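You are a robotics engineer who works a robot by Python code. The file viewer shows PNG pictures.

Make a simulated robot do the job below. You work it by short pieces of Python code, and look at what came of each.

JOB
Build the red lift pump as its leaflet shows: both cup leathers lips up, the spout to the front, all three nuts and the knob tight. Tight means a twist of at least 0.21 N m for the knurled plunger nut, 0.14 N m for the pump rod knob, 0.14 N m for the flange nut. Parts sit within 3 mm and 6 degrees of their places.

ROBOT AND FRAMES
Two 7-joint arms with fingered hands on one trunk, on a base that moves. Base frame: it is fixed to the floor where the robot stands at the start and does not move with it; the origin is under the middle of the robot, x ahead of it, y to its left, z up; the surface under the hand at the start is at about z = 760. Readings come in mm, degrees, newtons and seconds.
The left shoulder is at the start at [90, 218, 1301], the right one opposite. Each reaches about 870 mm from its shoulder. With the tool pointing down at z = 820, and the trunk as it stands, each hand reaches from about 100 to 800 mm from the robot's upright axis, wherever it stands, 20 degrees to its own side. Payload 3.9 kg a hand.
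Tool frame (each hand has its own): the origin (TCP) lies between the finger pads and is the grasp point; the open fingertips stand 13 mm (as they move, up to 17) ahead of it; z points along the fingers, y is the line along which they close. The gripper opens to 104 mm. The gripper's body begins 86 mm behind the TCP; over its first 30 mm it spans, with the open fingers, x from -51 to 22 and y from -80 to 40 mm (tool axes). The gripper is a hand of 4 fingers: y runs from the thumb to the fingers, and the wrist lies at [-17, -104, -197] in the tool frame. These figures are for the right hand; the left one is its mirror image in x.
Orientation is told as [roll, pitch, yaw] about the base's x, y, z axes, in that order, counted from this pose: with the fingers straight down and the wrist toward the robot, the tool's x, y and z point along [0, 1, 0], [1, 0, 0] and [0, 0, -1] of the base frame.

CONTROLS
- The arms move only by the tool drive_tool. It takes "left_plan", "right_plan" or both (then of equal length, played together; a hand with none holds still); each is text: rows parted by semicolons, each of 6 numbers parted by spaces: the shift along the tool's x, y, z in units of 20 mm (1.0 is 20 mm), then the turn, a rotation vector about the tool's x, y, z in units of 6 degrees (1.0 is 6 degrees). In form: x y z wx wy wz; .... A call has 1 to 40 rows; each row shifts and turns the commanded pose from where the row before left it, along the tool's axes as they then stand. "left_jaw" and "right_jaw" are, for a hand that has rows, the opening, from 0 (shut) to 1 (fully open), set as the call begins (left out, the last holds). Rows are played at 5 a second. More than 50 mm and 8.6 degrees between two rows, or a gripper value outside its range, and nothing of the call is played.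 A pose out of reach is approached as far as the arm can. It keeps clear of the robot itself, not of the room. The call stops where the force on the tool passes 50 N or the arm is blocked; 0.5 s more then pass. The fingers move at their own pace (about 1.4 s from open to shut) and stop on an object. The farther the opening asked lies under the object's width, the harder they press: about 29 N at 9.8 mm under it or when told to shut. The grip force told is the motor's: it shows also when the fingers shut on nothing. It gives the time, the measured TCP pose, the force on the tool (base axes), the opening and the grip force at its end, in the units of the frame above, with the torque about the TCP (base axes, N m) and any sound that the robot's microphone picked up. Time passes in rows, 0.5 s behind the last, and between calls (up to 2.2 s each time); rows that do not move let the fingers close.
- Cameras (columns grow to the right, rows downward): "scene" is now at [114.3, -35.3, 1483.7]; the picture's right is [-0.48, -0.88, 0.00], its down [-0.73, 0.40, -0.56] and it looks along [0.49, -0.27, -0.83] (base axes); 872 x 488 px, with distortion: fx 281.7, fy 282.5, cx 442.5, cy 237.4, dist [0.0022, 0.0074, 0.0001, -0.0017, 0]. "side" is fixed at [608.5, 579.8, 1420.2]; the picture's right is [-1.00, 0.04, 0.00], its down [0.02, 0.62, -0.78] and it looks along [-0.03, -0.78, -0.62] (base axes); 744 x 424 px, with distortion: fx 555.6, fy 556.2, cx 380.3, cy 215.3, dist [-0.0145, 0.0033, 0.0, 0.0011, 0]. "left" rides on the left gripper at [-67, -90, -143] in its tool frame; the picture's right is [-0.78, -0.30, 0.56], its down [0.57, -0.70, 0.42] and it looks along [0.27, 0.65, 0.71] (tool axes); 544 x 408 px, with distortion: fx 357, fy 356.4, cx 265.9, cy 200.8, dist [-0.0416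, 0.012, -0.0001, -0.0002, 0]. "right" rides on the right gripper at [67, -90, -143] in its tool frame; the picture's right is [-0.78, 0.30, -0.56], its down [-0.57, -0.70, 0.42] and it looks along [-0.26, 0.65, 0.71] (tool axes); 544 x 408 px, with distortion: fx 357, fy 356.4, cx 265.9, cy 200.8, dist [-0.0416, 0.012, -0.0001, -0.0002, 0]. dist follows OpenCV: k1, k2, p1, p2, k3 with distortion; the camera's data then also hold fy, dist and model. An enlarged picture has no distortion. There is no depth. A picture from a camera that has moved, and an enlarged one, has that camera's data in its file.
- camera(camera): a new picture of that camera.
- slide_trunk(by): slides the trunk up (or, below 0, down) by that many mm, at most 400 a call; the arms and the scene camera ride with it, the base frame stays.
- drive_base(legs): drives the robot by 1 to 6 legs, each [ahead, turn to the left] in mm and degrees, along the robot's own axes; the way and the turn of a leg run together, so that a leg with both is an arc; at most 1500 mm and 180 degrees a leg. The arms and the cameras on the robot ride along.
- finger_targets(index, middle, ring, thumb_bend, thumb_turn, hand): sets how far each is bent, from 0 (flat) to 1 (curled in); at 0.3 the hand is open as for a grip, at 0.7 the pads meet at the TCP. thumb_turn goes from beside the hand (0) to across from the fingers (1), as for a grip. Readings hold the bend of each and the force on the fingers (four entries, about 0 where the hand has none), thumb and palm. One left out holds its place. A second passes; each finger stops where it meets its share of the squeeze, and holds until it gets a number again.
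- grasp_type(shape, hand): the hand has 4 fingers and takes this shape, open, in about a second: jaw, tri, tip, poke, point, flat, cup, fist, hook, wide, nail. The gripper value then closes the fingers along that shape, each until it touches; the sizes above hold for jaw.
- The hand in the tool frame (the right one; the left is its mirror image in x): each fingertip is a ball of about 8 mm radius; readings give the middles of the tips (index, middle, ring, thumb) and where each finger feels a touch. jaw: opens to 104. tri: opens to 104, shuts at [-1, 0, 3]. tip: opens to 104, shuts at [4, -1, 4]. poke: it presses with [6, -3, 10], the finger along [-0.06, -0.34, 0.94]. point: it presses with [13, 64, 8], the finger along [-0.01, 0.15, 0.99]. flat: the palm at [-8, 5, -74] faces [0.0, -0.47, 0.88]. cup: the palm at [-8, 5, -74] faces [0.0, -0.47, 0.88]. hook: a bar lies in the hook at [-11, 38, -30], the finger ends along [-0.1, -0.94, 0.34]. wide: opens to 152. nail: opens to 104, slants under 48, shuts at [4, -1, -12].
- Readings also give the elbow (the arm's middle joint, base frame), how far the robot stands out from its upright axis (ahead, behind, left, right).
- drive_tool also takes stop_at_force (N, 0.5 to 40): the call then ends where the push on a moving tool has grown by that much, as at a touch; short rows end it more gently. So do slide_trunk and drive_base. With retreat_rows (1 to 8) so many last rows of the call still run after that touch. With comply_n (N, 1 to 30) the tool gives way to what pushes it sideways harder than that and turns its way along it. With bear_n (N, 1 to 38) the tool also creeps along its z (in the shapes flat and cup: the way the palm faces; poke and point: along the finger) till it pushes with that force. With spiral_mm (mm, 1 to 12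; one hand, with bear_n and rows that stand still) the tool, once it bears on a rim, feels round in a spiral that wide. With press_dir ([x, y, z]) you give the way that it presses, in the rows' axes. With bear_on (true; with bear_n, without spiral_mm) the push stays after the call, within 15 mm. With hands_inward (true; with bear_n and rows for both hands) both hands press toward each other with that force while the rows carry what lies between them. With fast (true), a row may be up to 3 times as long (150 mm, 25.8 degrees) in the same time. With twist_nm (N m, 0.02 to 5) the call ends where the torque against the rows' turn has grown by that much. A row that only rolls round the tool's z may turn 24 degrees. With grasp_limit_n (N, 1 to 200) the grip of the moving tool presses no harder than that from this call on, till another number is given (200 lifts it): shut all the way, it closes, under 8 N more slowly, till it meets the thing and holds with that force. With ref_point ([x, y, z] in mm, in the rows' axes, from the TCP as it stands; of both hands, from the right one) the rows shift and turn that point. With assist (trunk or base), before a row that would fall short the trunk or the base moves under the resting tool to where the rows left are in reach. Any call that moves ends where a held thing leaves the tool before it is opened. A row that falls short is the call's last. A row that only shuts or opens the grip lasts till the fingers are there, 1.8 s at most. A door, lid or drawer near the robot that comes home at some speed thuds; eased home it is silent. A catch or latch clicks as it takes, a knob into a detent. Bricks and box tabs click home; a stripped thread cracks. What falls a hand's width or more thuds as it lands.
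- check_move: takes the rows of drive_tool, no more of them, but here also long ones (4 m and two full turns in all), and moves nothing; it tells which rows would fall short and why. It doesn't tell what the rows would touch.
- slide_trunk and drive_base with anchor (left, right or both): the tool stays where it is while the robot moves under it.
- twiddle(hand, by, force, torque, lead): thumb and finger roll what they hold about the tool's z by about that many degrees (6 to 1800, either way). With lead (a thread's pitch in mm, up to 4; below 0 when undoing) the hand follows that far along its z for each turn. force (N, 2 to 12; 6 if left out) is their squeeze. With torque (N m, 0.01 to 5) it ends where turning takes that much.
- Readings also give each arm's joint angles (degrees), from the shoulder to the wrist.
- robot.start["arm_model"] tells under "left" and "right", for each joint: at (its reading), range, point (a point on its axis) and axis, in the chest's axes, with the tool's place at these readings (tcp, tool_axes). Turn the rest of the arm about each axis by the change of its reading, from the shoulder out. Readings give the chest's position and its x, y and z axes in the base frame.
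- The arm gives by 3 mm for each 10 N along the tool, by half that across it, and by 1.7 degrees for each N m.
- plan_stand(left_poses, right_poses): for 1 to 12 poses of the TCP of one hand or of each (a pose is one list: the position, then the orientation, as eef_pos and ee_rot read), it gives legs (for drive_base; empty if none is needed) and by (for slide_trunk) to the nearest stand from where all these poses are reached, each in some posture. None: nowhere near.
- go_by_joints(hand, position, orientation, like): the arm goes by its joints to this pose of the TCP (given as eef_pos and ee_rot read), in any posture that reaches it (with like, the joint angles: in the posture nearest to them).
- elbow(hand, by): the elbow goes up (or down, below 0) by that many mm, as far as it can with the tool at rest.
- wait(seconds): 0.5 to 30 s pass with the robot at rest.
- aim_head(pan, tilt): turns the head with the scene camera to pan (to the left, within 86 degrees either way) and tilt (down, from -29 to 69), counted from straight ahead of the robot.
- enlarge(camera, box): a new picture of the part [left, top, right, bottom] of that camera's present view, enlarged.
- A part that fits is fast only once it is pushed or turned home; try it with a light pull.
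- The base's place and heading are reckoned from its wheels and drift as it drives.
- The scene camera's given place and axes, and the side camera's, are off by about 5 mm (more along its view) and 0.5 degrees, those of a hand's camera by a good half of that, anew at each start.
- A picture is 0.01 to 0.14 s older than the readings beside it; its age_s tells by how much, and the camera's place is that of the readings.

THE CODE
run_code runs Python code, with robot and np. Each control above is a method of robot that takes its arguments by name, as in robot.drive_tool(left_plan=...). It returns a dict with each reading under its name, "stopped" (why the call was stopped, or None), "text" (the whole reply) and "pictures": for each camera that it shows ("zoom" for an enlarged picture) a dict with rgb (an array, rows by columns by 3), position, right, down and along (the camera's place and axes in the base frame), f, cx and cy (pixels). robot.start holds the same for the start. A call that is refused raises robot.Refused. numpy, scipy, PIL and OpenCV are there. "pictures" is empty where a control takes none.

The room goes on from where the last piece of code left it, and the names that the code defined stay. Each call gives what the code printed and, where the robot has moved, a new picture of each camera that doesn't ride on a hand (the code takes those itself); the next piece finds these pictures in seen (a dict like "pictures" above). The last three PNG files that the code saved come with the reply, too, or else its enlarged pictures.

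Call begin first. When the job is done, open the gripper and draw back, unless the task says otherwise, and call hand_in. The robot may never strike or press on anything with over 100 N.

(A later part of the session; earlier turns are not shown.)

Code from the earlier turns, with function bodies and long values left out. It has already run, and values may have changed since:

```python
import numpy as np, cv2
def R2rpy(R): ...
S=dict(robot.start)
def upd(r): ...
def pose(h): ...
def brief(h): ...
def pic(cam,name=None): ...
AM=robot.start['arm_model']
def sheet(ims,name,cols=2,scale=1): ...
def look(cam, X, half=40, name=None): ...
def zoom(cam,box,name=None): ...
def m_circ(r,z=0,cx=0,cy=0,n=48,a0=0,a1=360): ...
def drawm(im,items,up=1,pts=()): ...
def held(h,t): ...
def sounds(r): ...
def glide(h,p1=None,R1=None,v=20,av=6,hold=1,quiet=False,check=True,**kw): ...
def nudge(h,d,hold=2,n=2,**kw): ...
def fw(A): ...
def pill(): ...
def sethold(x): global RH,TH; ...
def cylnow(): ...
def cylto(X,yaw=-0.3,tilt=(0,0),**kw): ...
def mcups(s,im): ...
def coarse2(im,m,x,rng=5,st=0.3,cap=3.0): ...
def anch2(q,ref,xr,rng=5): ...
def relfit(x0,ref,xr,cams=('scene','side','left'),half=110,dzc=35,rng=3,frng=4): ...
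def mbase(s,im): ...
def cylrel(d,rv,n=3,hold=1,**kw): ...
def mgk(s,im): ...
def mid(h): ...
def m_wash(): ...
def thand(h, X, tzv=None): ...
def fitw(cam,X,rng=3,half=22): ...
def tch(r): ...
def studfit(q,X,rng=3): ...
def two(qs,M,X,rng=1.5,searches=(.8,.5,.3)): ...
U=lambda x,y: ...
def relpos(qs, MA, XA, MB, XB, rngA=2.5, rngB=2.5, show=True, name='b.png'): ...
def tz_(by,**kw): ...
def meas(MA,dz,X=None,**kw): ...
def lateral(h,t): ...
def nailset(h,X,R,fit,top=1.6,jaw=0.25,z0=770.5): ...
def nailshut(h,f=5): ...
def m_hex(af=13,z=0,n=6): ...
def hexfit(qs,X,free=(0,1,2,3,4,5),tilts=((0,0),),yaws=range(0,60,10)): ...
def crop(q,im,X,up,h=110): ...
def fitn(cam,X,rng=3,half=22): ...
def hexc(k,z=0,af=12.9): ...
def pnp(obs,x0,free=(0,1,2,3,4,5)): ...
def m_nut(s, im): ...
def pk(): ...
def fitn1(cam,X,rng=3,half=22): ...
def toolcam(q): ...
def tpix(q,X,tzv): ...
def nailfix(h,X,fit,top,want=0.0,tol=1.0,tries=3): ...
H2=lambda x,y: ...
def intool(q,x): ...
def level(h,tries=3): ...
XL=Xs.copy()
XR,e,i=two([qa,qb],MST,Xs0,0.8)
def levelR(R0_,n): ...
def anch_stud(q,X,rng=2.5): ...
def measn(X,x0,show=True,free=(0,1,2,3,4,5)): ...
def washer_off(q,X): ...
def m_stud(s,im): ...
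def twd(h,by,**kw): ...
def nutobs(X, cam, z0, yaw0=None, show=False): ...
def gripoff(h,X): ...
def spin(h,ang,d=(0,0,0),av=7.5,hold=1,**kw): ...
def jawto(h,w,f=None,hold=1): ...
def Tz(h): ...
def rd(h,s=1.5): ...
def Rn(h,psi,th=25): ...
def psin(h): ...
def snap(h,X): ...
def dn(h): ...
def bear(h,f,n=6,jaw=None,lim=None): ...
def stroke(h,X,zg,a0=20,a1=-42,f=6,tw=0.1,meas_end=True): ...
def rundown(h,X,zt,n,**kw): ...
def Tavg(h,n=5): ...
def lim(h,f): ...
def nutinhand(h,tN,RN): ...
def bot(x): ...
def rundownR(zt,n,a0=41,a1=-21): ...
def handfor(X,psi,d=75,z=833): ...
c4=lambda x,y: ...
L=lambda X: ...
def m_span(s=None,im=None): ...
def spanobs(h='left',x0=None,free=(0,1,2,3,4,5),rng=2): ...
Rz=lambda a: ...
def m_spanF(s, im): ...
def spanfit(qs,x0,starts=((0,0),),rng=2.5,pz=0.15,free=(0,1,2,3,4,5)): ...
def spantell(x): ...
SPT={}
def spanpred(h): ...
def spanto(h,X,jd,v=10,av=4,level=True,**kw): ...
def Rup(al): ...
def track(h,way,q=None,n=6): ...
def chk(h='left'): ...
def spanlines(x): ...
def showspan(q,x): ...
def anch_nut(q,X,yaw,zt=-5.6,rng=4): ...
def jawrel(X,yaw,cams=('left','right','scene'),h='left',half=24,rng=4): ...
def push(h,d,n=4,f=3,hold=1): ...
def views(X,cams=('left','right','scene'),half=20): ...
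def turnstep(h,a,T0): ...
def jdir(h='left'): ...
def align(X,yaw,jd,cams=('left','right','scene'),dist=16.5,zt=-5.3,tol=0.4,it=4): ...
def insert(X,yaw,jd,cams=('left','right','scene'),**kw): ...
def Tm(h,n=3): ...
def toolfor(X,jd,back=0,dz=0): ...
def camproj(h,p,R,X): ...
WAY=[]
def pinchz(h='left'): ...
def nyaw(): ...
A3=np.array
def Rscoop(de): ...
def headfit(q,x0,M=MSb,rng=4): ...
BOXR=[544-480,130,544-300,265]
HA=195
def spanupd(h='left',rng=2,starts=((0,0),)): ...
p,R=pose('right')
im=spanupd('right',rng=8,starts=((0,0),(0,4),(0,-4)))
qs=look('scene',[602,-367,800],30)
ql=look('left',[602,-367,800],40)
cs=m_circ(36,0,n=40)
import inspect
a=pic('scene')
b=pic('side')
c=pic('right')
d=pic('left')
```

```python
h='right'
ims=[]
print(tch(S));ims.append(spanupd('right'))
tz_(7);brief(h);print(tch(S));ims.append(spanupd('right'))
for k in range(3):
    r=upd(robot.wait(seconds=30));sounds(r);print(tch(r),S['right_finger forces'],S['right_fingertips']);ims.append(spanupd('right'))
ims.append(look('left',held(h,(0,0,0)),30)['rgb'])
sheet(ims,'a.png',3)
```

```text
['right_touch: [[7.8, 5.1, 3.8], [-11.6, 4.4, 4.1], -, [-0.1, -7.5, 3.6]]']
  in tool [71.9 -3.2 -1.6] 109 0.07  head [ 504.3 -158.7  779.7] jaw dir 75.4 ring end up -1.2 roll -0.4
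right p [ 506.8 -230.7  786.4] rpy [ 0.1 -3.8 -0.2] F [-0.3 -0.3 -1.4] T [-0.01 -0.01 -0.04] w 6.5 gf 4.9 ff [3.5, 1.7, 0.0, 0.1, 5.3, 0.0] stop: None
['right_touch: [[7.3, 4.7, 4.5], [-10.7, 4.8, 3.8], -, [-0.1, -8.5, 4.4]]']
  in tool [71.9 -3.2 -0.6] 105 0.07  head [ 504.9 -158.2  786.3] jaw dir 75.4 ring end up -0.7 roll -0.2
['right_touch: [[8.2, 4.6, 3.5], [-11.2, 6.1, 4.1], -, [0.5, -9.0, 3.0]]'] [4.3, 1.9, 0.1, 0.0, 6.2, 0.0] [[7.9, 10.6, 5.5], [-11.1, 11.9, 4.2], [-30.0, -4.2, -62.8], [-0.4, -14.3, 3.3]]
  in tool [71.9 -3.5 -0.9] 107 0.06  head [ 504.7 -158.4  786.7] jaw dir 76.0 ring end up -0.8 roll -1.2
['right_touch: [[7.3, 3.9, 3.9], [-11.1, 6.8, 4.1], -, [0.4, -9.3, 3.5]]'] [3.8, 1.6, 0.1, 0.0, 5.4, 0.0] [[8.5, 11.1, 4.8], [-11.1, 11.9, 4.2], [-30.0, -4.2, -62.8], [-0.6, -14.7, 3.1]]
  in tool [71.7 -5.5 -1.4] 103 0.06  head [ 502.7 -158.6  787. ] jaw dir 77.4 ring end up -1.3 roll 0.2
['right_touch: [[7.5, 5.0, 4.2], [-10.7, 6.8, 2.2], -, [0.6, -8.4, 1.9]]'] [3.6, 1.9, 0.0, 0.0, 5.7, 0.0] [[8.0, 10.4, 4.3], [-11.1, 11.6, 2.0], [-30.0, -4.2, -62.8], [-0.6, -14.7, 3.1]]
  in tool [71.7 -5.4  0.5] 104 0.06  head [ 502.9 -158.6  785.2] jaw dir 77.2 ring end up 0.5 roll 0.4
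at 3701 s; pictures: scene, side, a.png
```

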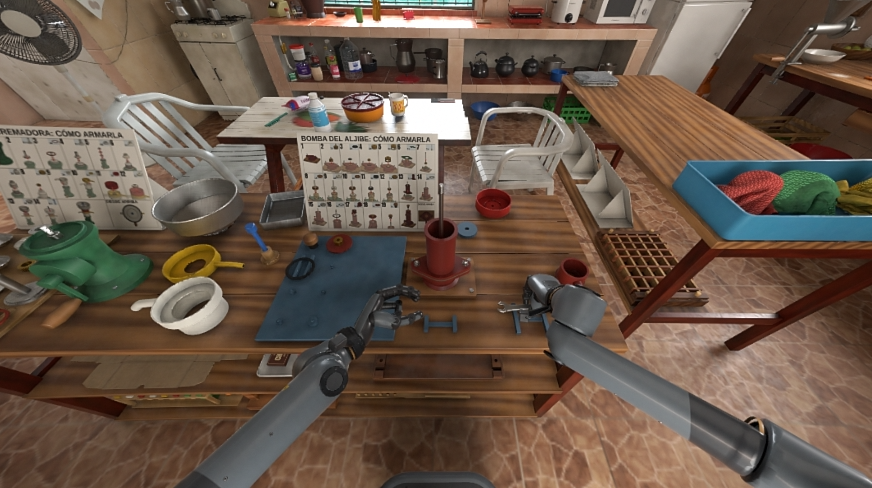

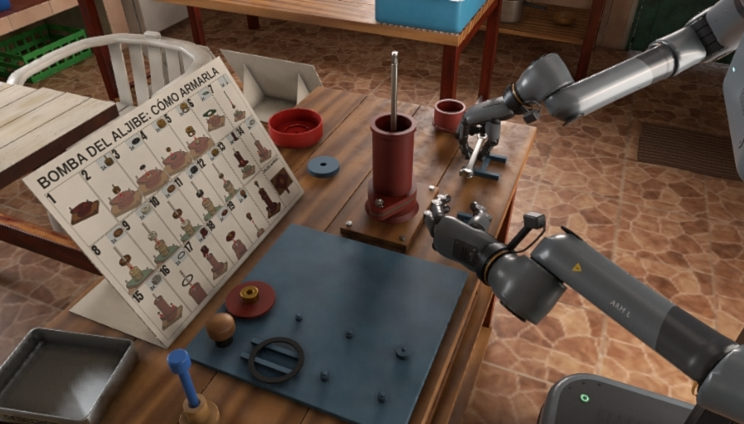

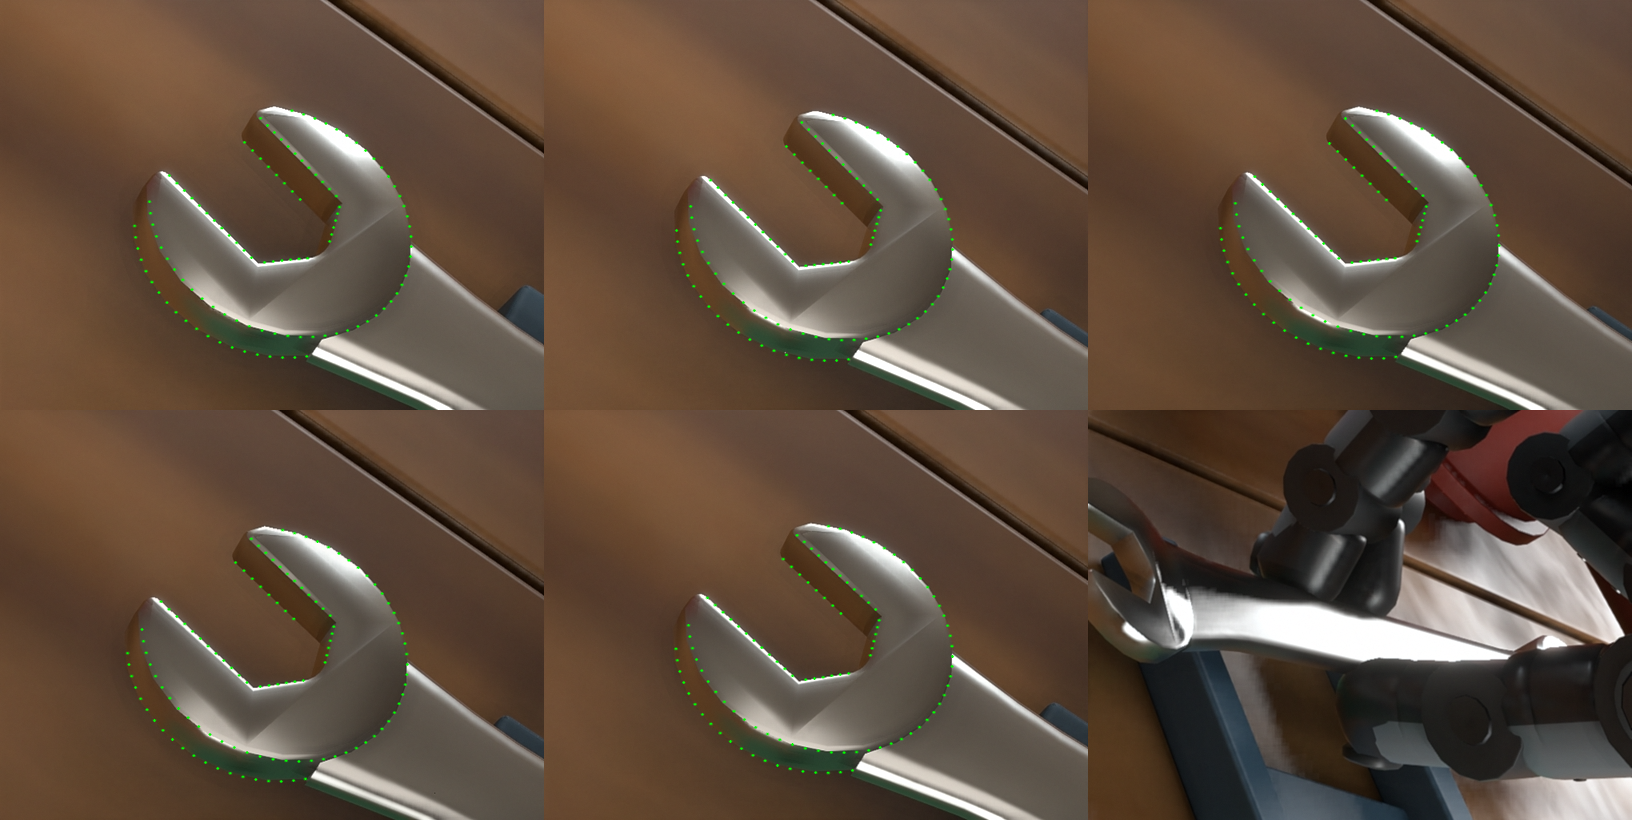

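```python
h='right'
t,Rt=SPT[h]
def sp_pose(X,jd):
    R1=Rz(jd)@Rt.T;return X-R1@t,R1
way=[sp_pose(np.array([560,-150,790.]),85),sp_pose(np.array([625,-125,790.]),112),sp_pose(np.array([625,-125,834.]),112)]+[sp_pose(XR+[0,0,-6.1],j) for j in (112,82,52,35)]
for p,R in way: print(p.round(1),R2rpy(R).round(1))
print(S['right_joint angles'],AM['right']['range'],S['chest position'])
track(h,way)
q=look('left',XR,24);q2=anch_nut(q,XR,22);print(q2['fit'])
s=look('scene',XR,24);s2=anch_nut(s,XR,22);print(s2['fit'])
sheet([drawm(q2,[(q2['M'],XR)]),drawm(s2,[(s2['M'],XR)])],'a.png',2)
```

```text
[ 574.8 -220.4  789.9] [ 0.7 -3.4  7.5]
[ 670.1 -181.   789.9] [ 0.7 -3.4 34.5]
[ 670.1 -181.   833.9] [ 0.7 -3.4 34.5]
[ 651.6 -124.5  833.3] [ 0.7 -3.4 34.5]
[ 617.6 -139.6  833.3] [ 0.7 -3.4  4.5]
[ 580.5 -135.6  833.3] [  0.7  -3.4 -25.5]
[ 562.1 -125.1  833.3] [  0.7  -3.4 -42.5]
[4.0, 55.4, -42.4, 116.3, 5.2, -54.2, 63.3] [[-66.0, 170.0], [-23.0, 147.0], [-147.0, 147.0], [2.0, 144.0], [-164.0, 164.0], [-115.0, 115.0], [-172.0, 172.0]] [-0.7, -0.8, 1209.6]
    0.5 [ 11.  54. -44. 111.  12. -51.  58.] 0.0 33 [ 140. -444. 1033.]
    1.0 [ 17.  53. -46. 105.  18. -48.  52.] 0.0 39 [ 170. -437. 1036.]
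    0.5 [ 30.  52. -53.  95.  36. -39.  34.] 0.0 49 [ 220. -424. 1056.]
    1.0 [ 44.  48. -61.  81.  62. -34.   6.] 0.0 63 [ 276. -396. 1082.]
    0.5 [ 44.  50. -60.  84.  62. -36.   8.] 0.0 60 [ 275. -403. 1091.]
    1.0 [ 45.  52. -59.  87.  63. -38.   9.] 0.0 57 [ 274. -409. 1100.]
    0.5 [ 45.  51. -59.  89.  57. -39.  15.] 0.0 55 [ 275. -404. 1092.]
    1.0 [ 44.  48. -60.  91.  51. -41.  20.] 0.0 53 [ 277. -396. 1084.]
    0.5 [ 37.  48. -56.  97.  32. -48.  43.] 0.0 47 [ 255. -400. 1061.]
    1.0 [ 32.  45. -54. 101.  19. -59.  60.] 0.0 43 [ 239. -396. 1041.]
    0.5 [ 30.  41. -53. 103.  10. -72.  74.] 0.0 41 [ 233. -380. 1021.]
    1.0 [ 29.  36. -53. 103.   4. -86.  86.] 0.0 29 [ 232. -358. 1004.]
    0.5 [ 29.  32. -54. 102.   1. -93.  92.] 0.0 22 [ 234. -341.  995.]
    1.0 [  29.   28.  -53.  100.   -1. -100.   98.] 0.0 15 [ 236. -322.  988.]
(array([-0.3,  0.7,  0. ]), 94, 0.12)
(array([-2.4,  0.8,  0. ]), 59, 0.17)
at 3701 s; pictures: a.png
```

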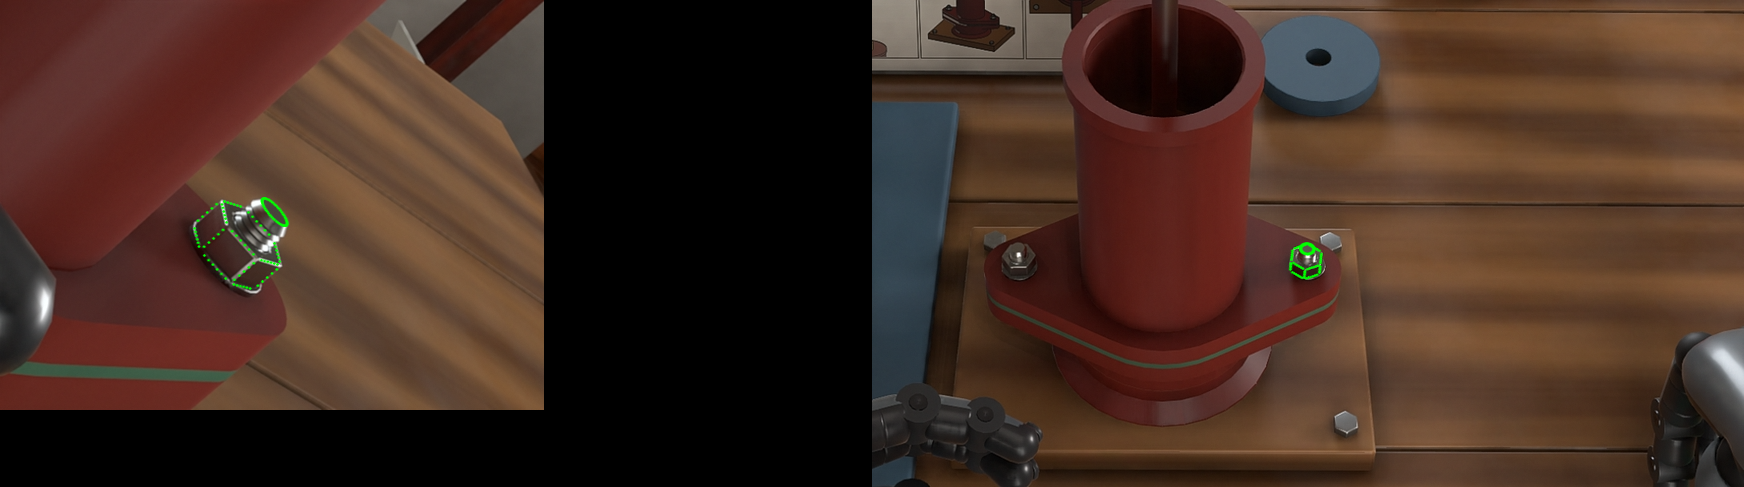

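```python
h='right';ims=[]
spanto(h,[560,-150,788.],85,v=8,av=3);print(tch(S),S['right_finger forces']);ims.append(spanupd(h,rng=3))
spanto(h,[622,-122,788.],112,v=8,av=3);print(tch(S),S['right_finger forces']);ims.append(spanupd(h,rng=3))
ims.append(pic('right')['rgb']);ims.append(pic('left')['rgb'])
sheet(ims,'a.png',2)
```

```text
at [ 560.1 -149.3  787.3] F [ 0.1  0.5 -1.1] [16.9, 52.7, -45.5, 104.8, 18.3, -48.1, 51.3] 
['right_touch: [[7.5, 4.7, 4.0], [-11.7, 5.3, 4.6], -, [0.0, -7.6, 3.1]]'] [3.7, 1.6, 0.0, 0.0, 5.3, 0.1]
  in tool [71.7 -5.7 -2.3] 106 0.07  head [ 560.6 -149.3  790.6] jaw dir 85.6 ring end up -2.4 roll -0.8
  at [ 622.5 -122.4  787.6] F [-0.1  0.2 -1.1] [41.6, 48.3, -60.2, 82.7, 54.1, -33.0, 11.5] 
['right_touch: [[7.9, 5.3, 5.0], [-10.3, 5.6, 2.9], -, [1.3, -8.7, 3.2]]'] [4.1, 1.6, 0.1, 0.0, 5.8, 0.0]
  in tool [72.4 -1.9  1.6] 105 0.06  head [ 625.7 -119.9  784.3] jaw dir 108.8 ring end up 2.7 roll 1.6
at 3707 s; pictures: scene, side, a.png
```

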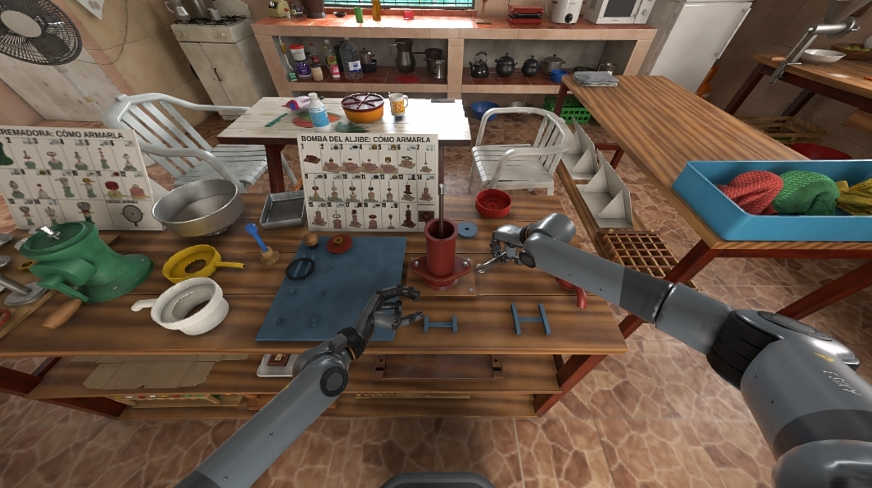

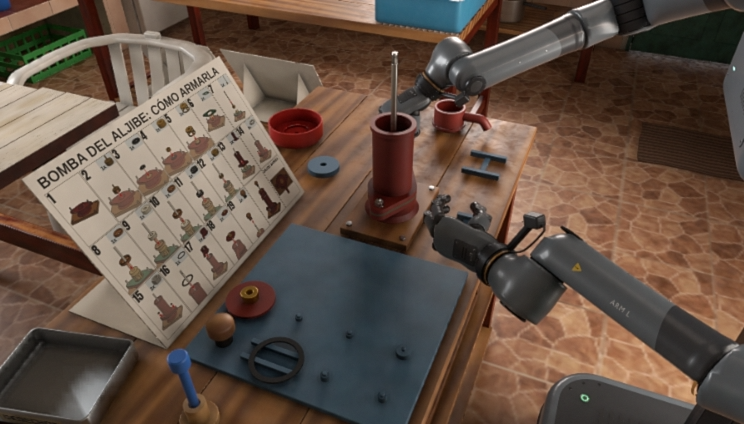

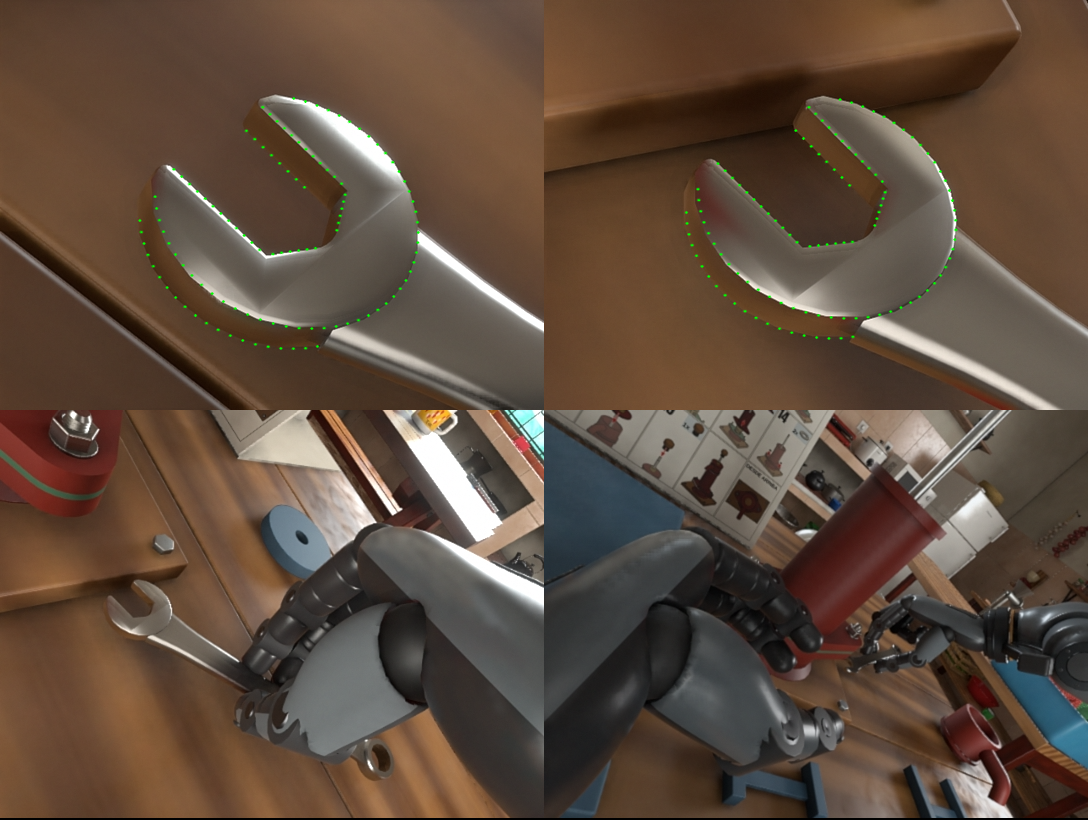

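```python
h='right';ims=[];print(BOXR)
bx=[80,150,200,240]
g0=None
for k in range(6):
    r=upd(robot.wait(seconds=1.5));im=zoom(h,bx)['rgb'];g=cv2.cvtColor(im,cv2.COLOR_RGB2GRAY).astype(np.float32)[130:330,120:400]
    if g0 is None: g0=g
    print(np.round(cv2.phaseCorrelate(g0,g)[0],1),S['right_fingertips'],S['right_finger forces'],S['right_finger bends'] if 'right_finger bends' in S else '')
    ims.append(im)
sheet(ims,'a.png',3)
print([k for k in S if k.startswith('right')])
```

```text
[64, 130, 244, 265]
[0. 0.] [[8.0, 10.4, 4.3], [-11.0, 11.6, 3.5], [-30.0, -4.2, -62.8], [0.7, -15.1, 3.2]] [3.8, 1.5, 0.0, 0.1, 5.3, 0.1] 
[ 0. -0.] [[8.0, 10.4, 4.3], [-11.0, 11.6, 3.5], [-30.0, -4.2, -62.8], [0.7, -15.1, 3.2]] [3.7, 1.5, 0.0, 0.0, 5.3, 0.0] 
[ 0. -0.] [[8.0, 10.4, 4.3], [-11.0, 11.6, 3.5], [-30.0, -4.2, -62.8], [0.7, -15.1, 3.2]] [3.8, 1.5, 0.0, 0.0, 5.3, 0.0] 
[-0.  0.] [[8.0, 10.4, 4.3], [-11.0, 11.6, 3.5], [-30.0, -4.2, -62.8], [0.7, -15.1, 3.2]] [3.8, 1.5, 0.1, 0.0, 5.3, 0.0] 
[-0.4 22.1] [[8.0, 10.6, 5.4], [-11.0, 11.6, 3.5], [-30.0, -4.2, -62.8], [-0.9, -14.7, 3.1]] [3.5, 1.9, 0.0, 0.0, 5.2, 0.1] 
[-0.3  3.6] [[8.0, 10.6, 5.4], [-11.0, 11.6, 3.5], [-30.0, -4.2, -62.8], [0.6, -15.1, 3.5]] [3.7, 1.9, 0.0, 0.0, 5.5, 0.0] 
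['right_eef_pos', 'right_ee_rot', 'right_contact_force', 'right_torque', 'right_gripper_width', 'right_finger_force', 'right_shape', 'right_bend', 'right_finger forces', 'right_fingertips', 'right_joint angles', 'right_elbow', 'right_mean force', "right joints allow a turn about the tool's z of", 'right_touch', 'right_still pressing with', 'right hand out of reach, approached as far as the arm can']
at 3716 s; pictures: scene, side, a.png
```

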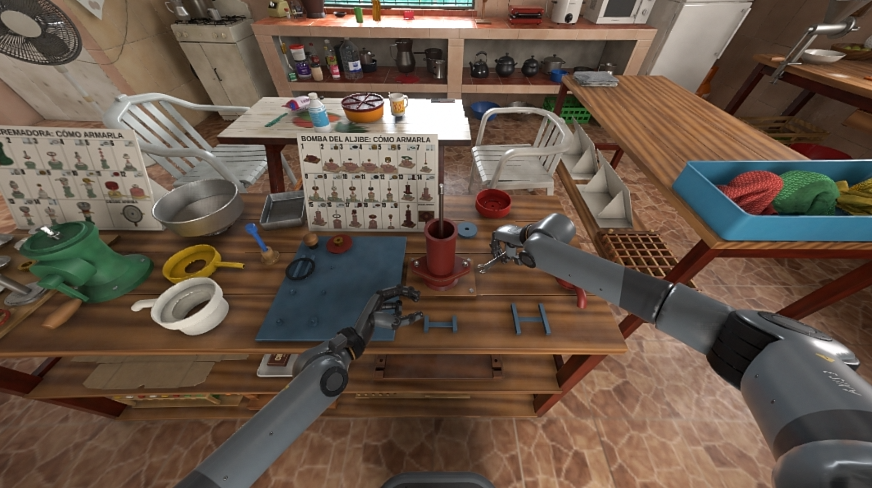

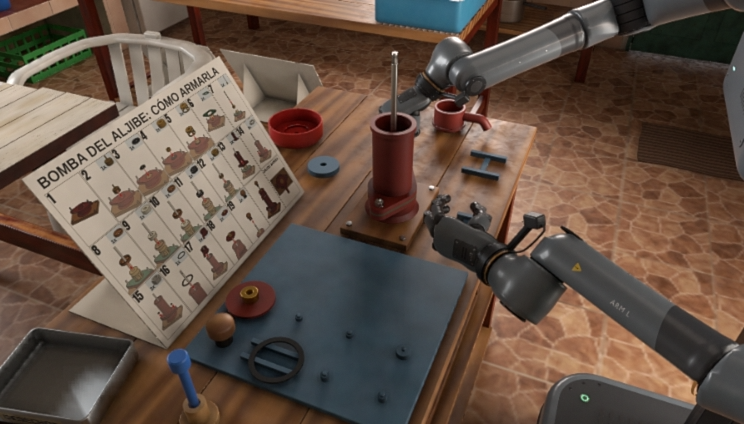

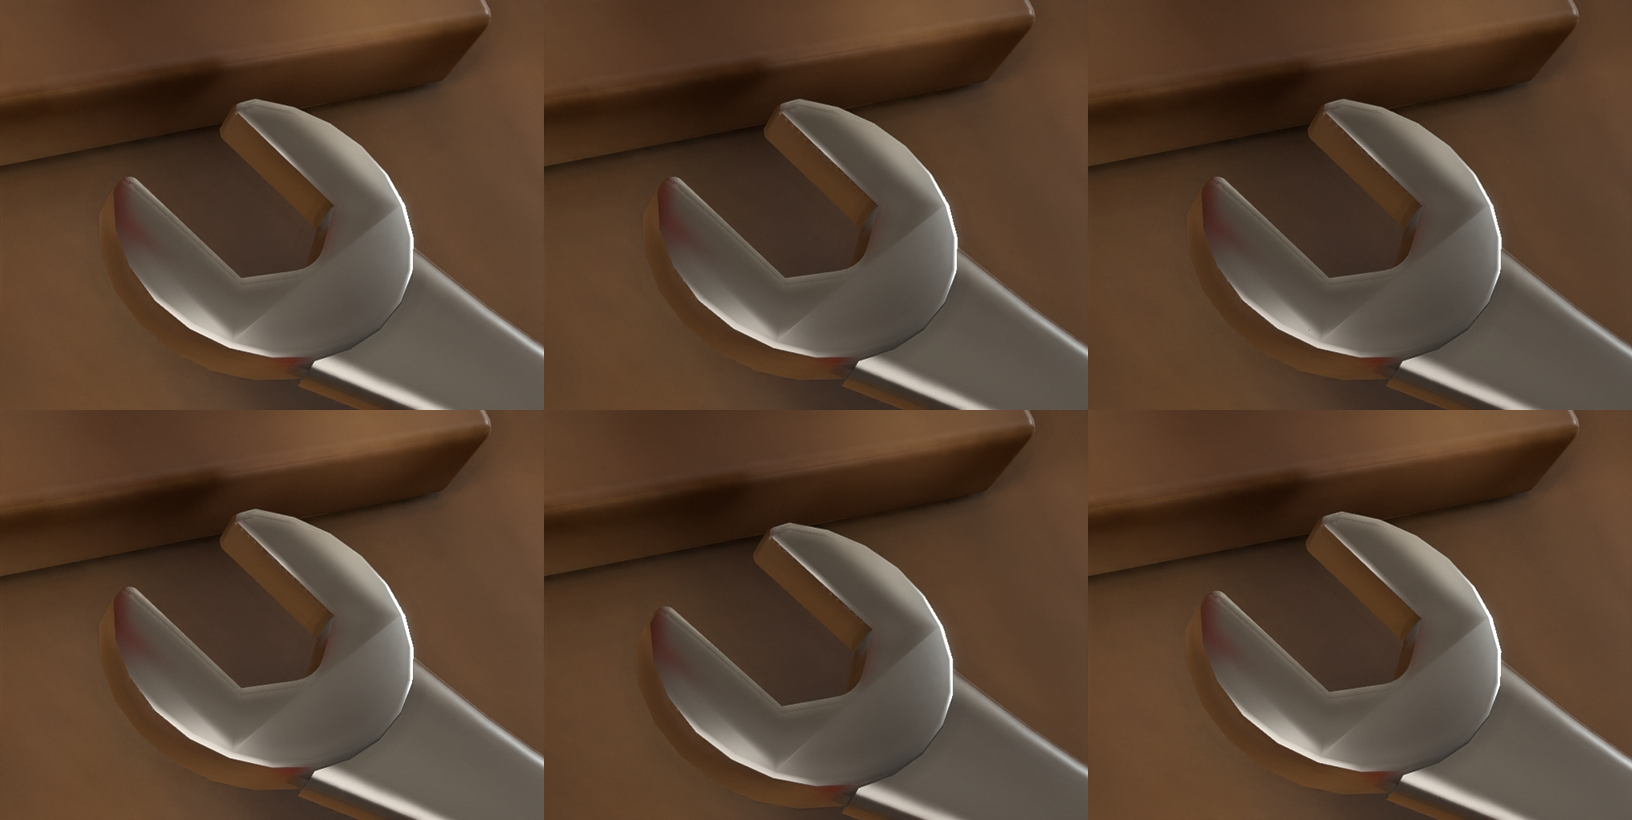

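```python
h='right';ims=[]
ims.append(spanupd(h,rng=3))
x=spanpred(h);tz_(833.6-x[2]);ims.append(spanupd(h,rng=3))
spanto(h,XR-27*fw(112)+[0,0,-5.5],112,v=5,av=2);ims.append(spanupd(h,rng=3))
d,im2=jawrel(XR,22,cams=('right','left','scene'),h=h,half=30)
print(tch(S),S['right_finger forces'])
sheet(ims+im2,'a.png',3)
```

```text
in tool [71.7 -5.  -0.5] 107 0.06  head [ 623.1 -122.3  786.1] jaw dir 112.0 ring end up 0.8 roll 0.8
  in tool [71.9 -5.2 -0.9] 104 0.07  head [ 623.4 -121.1  833.6] jaw dir 110.5 ring end up 1.8 roll 0.7
  at [616.4 -92.4 834.2] F [-0.5 -0.1 -1. ] [42.9, 45.9, -60.9, 82.5, 55.2, -34.6, 11.5] 
  in tool [71.9 -5.4 -1.2] 102 0.06  head [617.  -92.5 833.4] jaw dir 112.4 ring end up -0.2 roll -0.3
    right (array([0.1, 0.1, 0. ]), 82, 0.06) [ 10.4 -24.   -6.1] 89 0.07
    left (array([ 0.9, -1.5,  0. ]), 91, 0.1) [  7.2 -20.   -5. ] 77 0.1
    scene (array([-2.3,  0.7,  0. ]), 57, 0.17) [  9.1 -23.3  -5. ] 43 0.29
  jaw - stud top [ 11.03 -23.54  -7.38] [0.04, 0.08, 0.12]
['right_touch: [[7.0, 4.7, 4.1], [-11.4, 6.4, 3.5], -, [0.0, -8.3, 3.2]]'] [3.8, 1.9, 0.1, 0.1, 5.5, 0.1]
at 3720 s; pictures: scene, side, a.png
```

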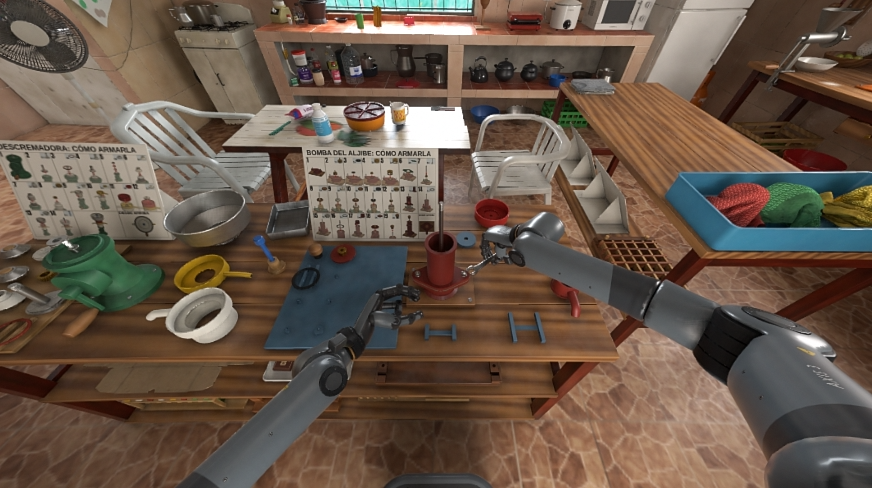

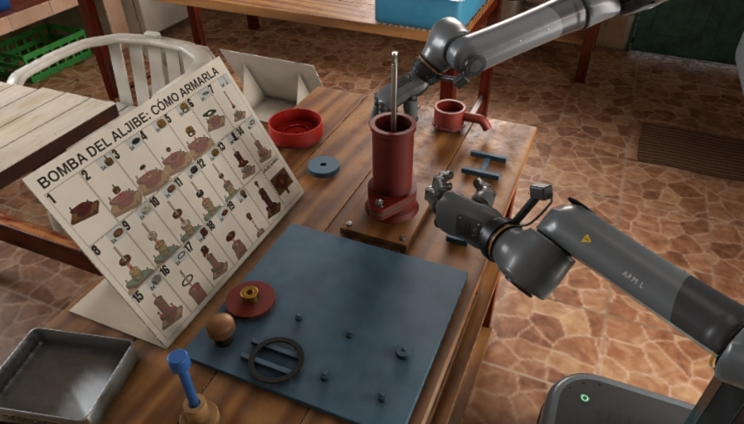

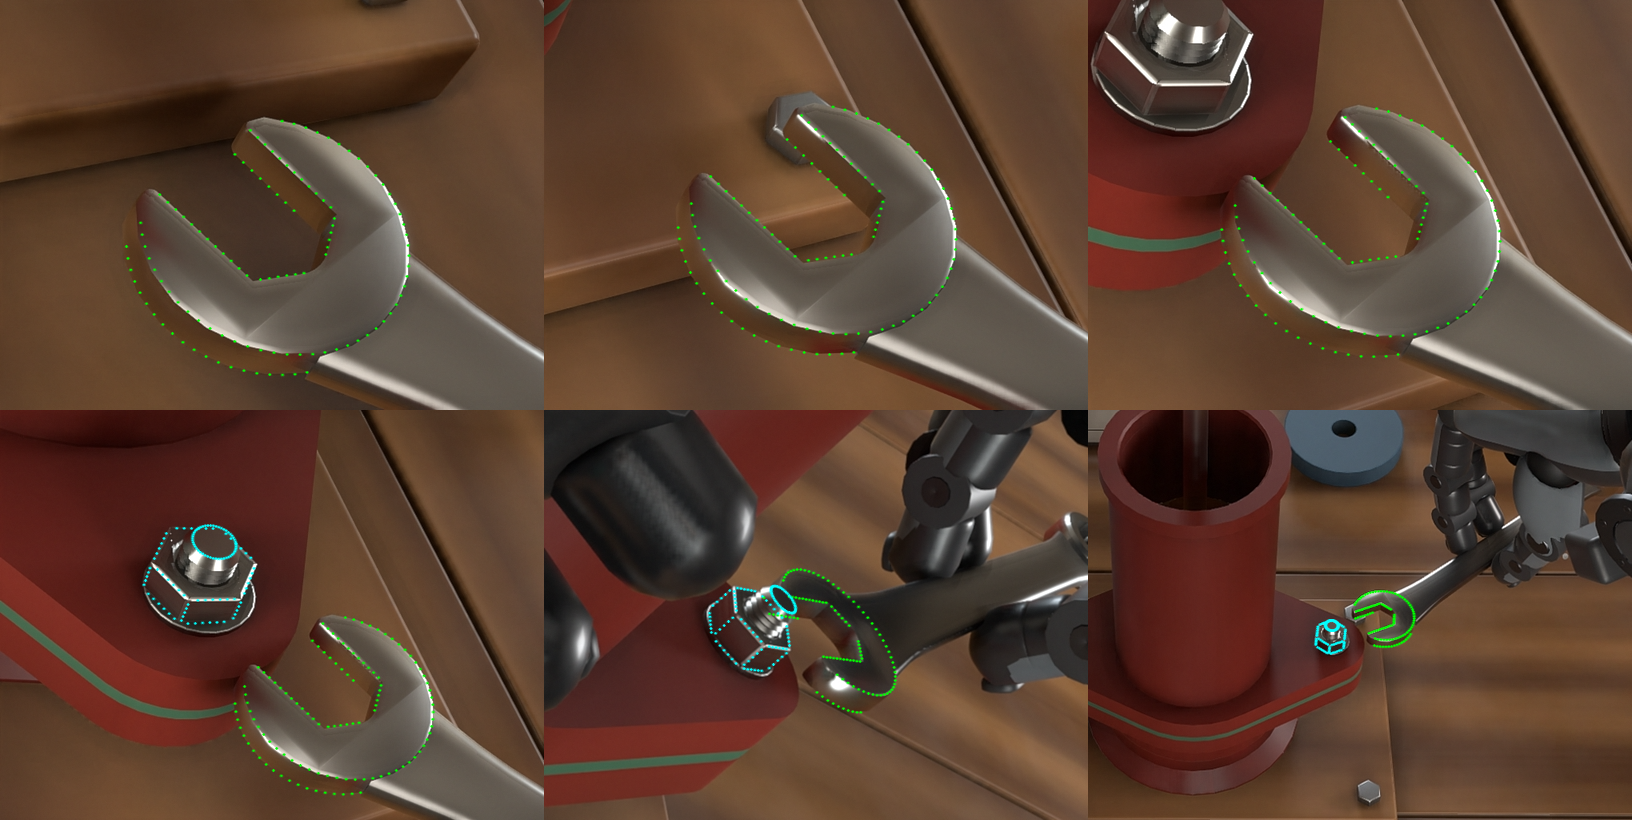

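```python
def alignh(h,X,yaw,jd,cams=('right','left','scene'),it=4,tol=0.4,zt=-5.9,al0=-18):
    for k in range(it):
        d,ims=jawrel(X,yaw,cams,h=h,half=24)
        al=d@fw(jd);la=d@fw(jd+90);dz=zt-d[2]
        print('  along',al.round(2),'side',la.round(2),'dz',dz.round(2))
        if (abs(la)<tol and abs(dz)<tol and al>al0-2) or k==it-1: break
        g=0.8 if k else 1
        nudge(h,(al0-al)*fw(jd)*(k==0)+g*(-la*fw(jd+90)+[0,0,dz]),hold=2,n=3)
        spanupd(h,rng=3)
    return al,la,dz,ims
al,la,dz,ims=alignh('right',XR,22,112)
print(tch(S),S['right_finger forces'])
sheet(ims,'a.png',3)
```

```text
right (array([0.1, 0.1, 0. ]), 90, 0.06) [ 10.4 -24.1  -6.1] 83 0.08
    left (array([ 0.9, -1.6,  0. ]), 94, 0.1) [  7.3 -20.   -5. ] 79 0.1
    scene (array([-2.3,  0.7,  0. ]), 62, 0.18) [  9.2 -23.3  -5. ] 42 0.26
  jaw - stud top [ 11.07 -23.59  -7.39] [0.04, 0.09, 0.12]
  along -26.02 side -1.42 dz 1.49
  ! stopped in row 4 (right hand): the held thing left the tool;
  in tool [73.  -2.  -2.1] 19 0.05  head [615.5 -87.  834.5] jaw dir 111.1 ring end up 1.6 roll 1.0
    right (array([-1.2, -1.6,  0. ]), 89, 0.06) [ 11.4 -16.1  -6.1] 16 0.09
    left (array([ 1.1, -1.5,  0. ]), 92, 0.1) [  6.9 -21.9  -4.9] 25 0.1
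    scene (array([-2.3,  0.7,  0. ]), 59, 0.17) [  4.3 -16.4  -4.9] 14 0.21
  jaw - stud top [  5.66 -18.02  -3.07] [3.55, 2.08, 2.8]
  along -18.83 side 1.51 dz -2.83
  in tool [66.9 -4.5 -1.9] 21 0.1  head [618.4 -93.8 834.5] jaw dir 101.7 ring end up 5.0 roll -6.4
    right (array([ 0.3, -0.4,  0. ]), 90, 0.05) [ 12.  -24.2  -5.7] 8 0.16
    left (array([ 1.1, -1.6,  0. ]), 91, 0.09) [  3.  -24.   -7.4] 35 0.14
    scene (array([-3.1,  0.3,  0. ]), 43, 0.24) [  6.8 -16.4  -7.4] 15 0.22
  jaw - stud top [  8.34 -22.01  -7.87] [4.76, 5.13, 5.55]
  along -23.53 side 0.51 dz 1.97
  in tool [73.1 -2.8 -1.4] 22 0.04  head [617.6 -85.5 833.7] jaw dir 108.3 ring end up 6.8 roll -0.3
    right (array([ 0.5, -0.1,  0. ]), 93, 0.06) [ 11.7 -16.2  -6. ] 14 0.12
    left (array([ 1.1, -1.5,  0. ]), 90, 0.09) [  8.1 -23.5  -5.8] 24 0.19
    scene (array([-3.1,  0.3,  0. ]), 42, 0.22) [  5.6 -16.   -5.8] 16 0.21
  jaw - stud top [  5.82 -17.96  -2.92] [3.66, 2.61, 2.88]
  along -18.83 side 1.33 dz -2.98
[] [0.0, 0.0, 0.1, 0.0, 0.0, 0.0]
at 3723 s; pictures: scene, side, a.png
```

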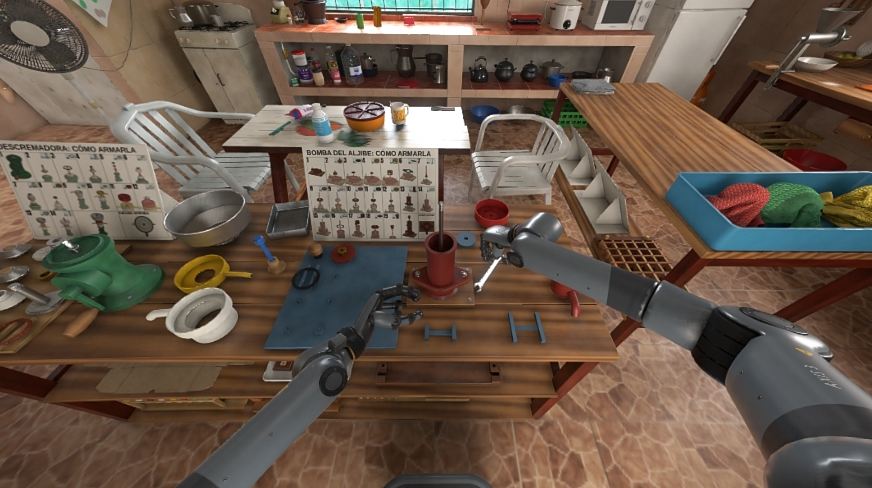

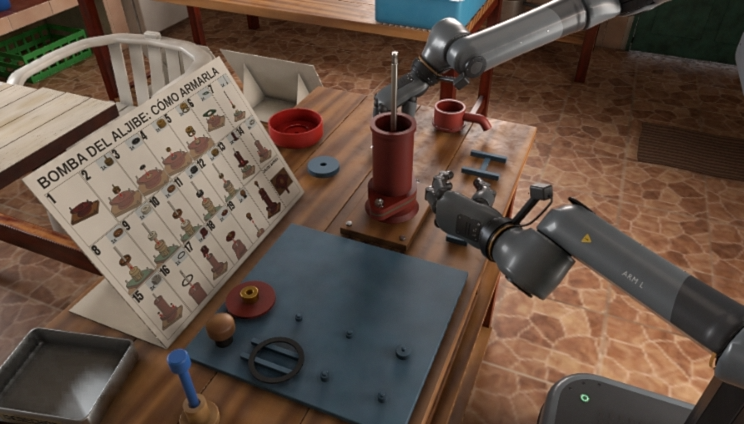

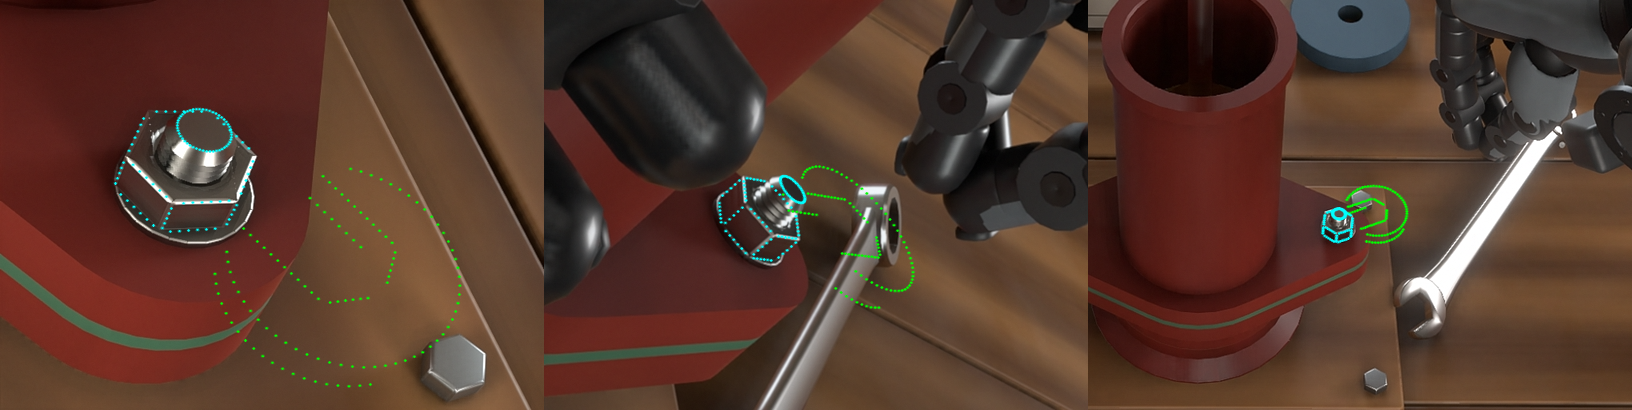

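```python
print({k:S[k] for k in S if 'sound' in k.lower()})
h='right'
jawto(h,0.3,5)
p,R=pose(h);glide(h,p+[0,-10,25])
X=np.array([650,-150,768.])
a=look('scene',X,80);b=look('right',X,80);c=look('left',X,70)
sheet([a['rgb'],b['rgb'],c['rgb'],pic('right')['rgb']],'a.png',2)
```

```text
{}
right p [ 660.9 -152.9  858. ] rpy [ 0.1 -3.6 35.4] F [ 0.   0.2 -0.3] T [ 0.02 -0.01  0.02] w 30.5 gf 0.1 ff [0.0, 0.0, 0.0, 0.0, 0.0, 0.1] stop: None
at 3725 s; pictures: scene, side, a.png
```

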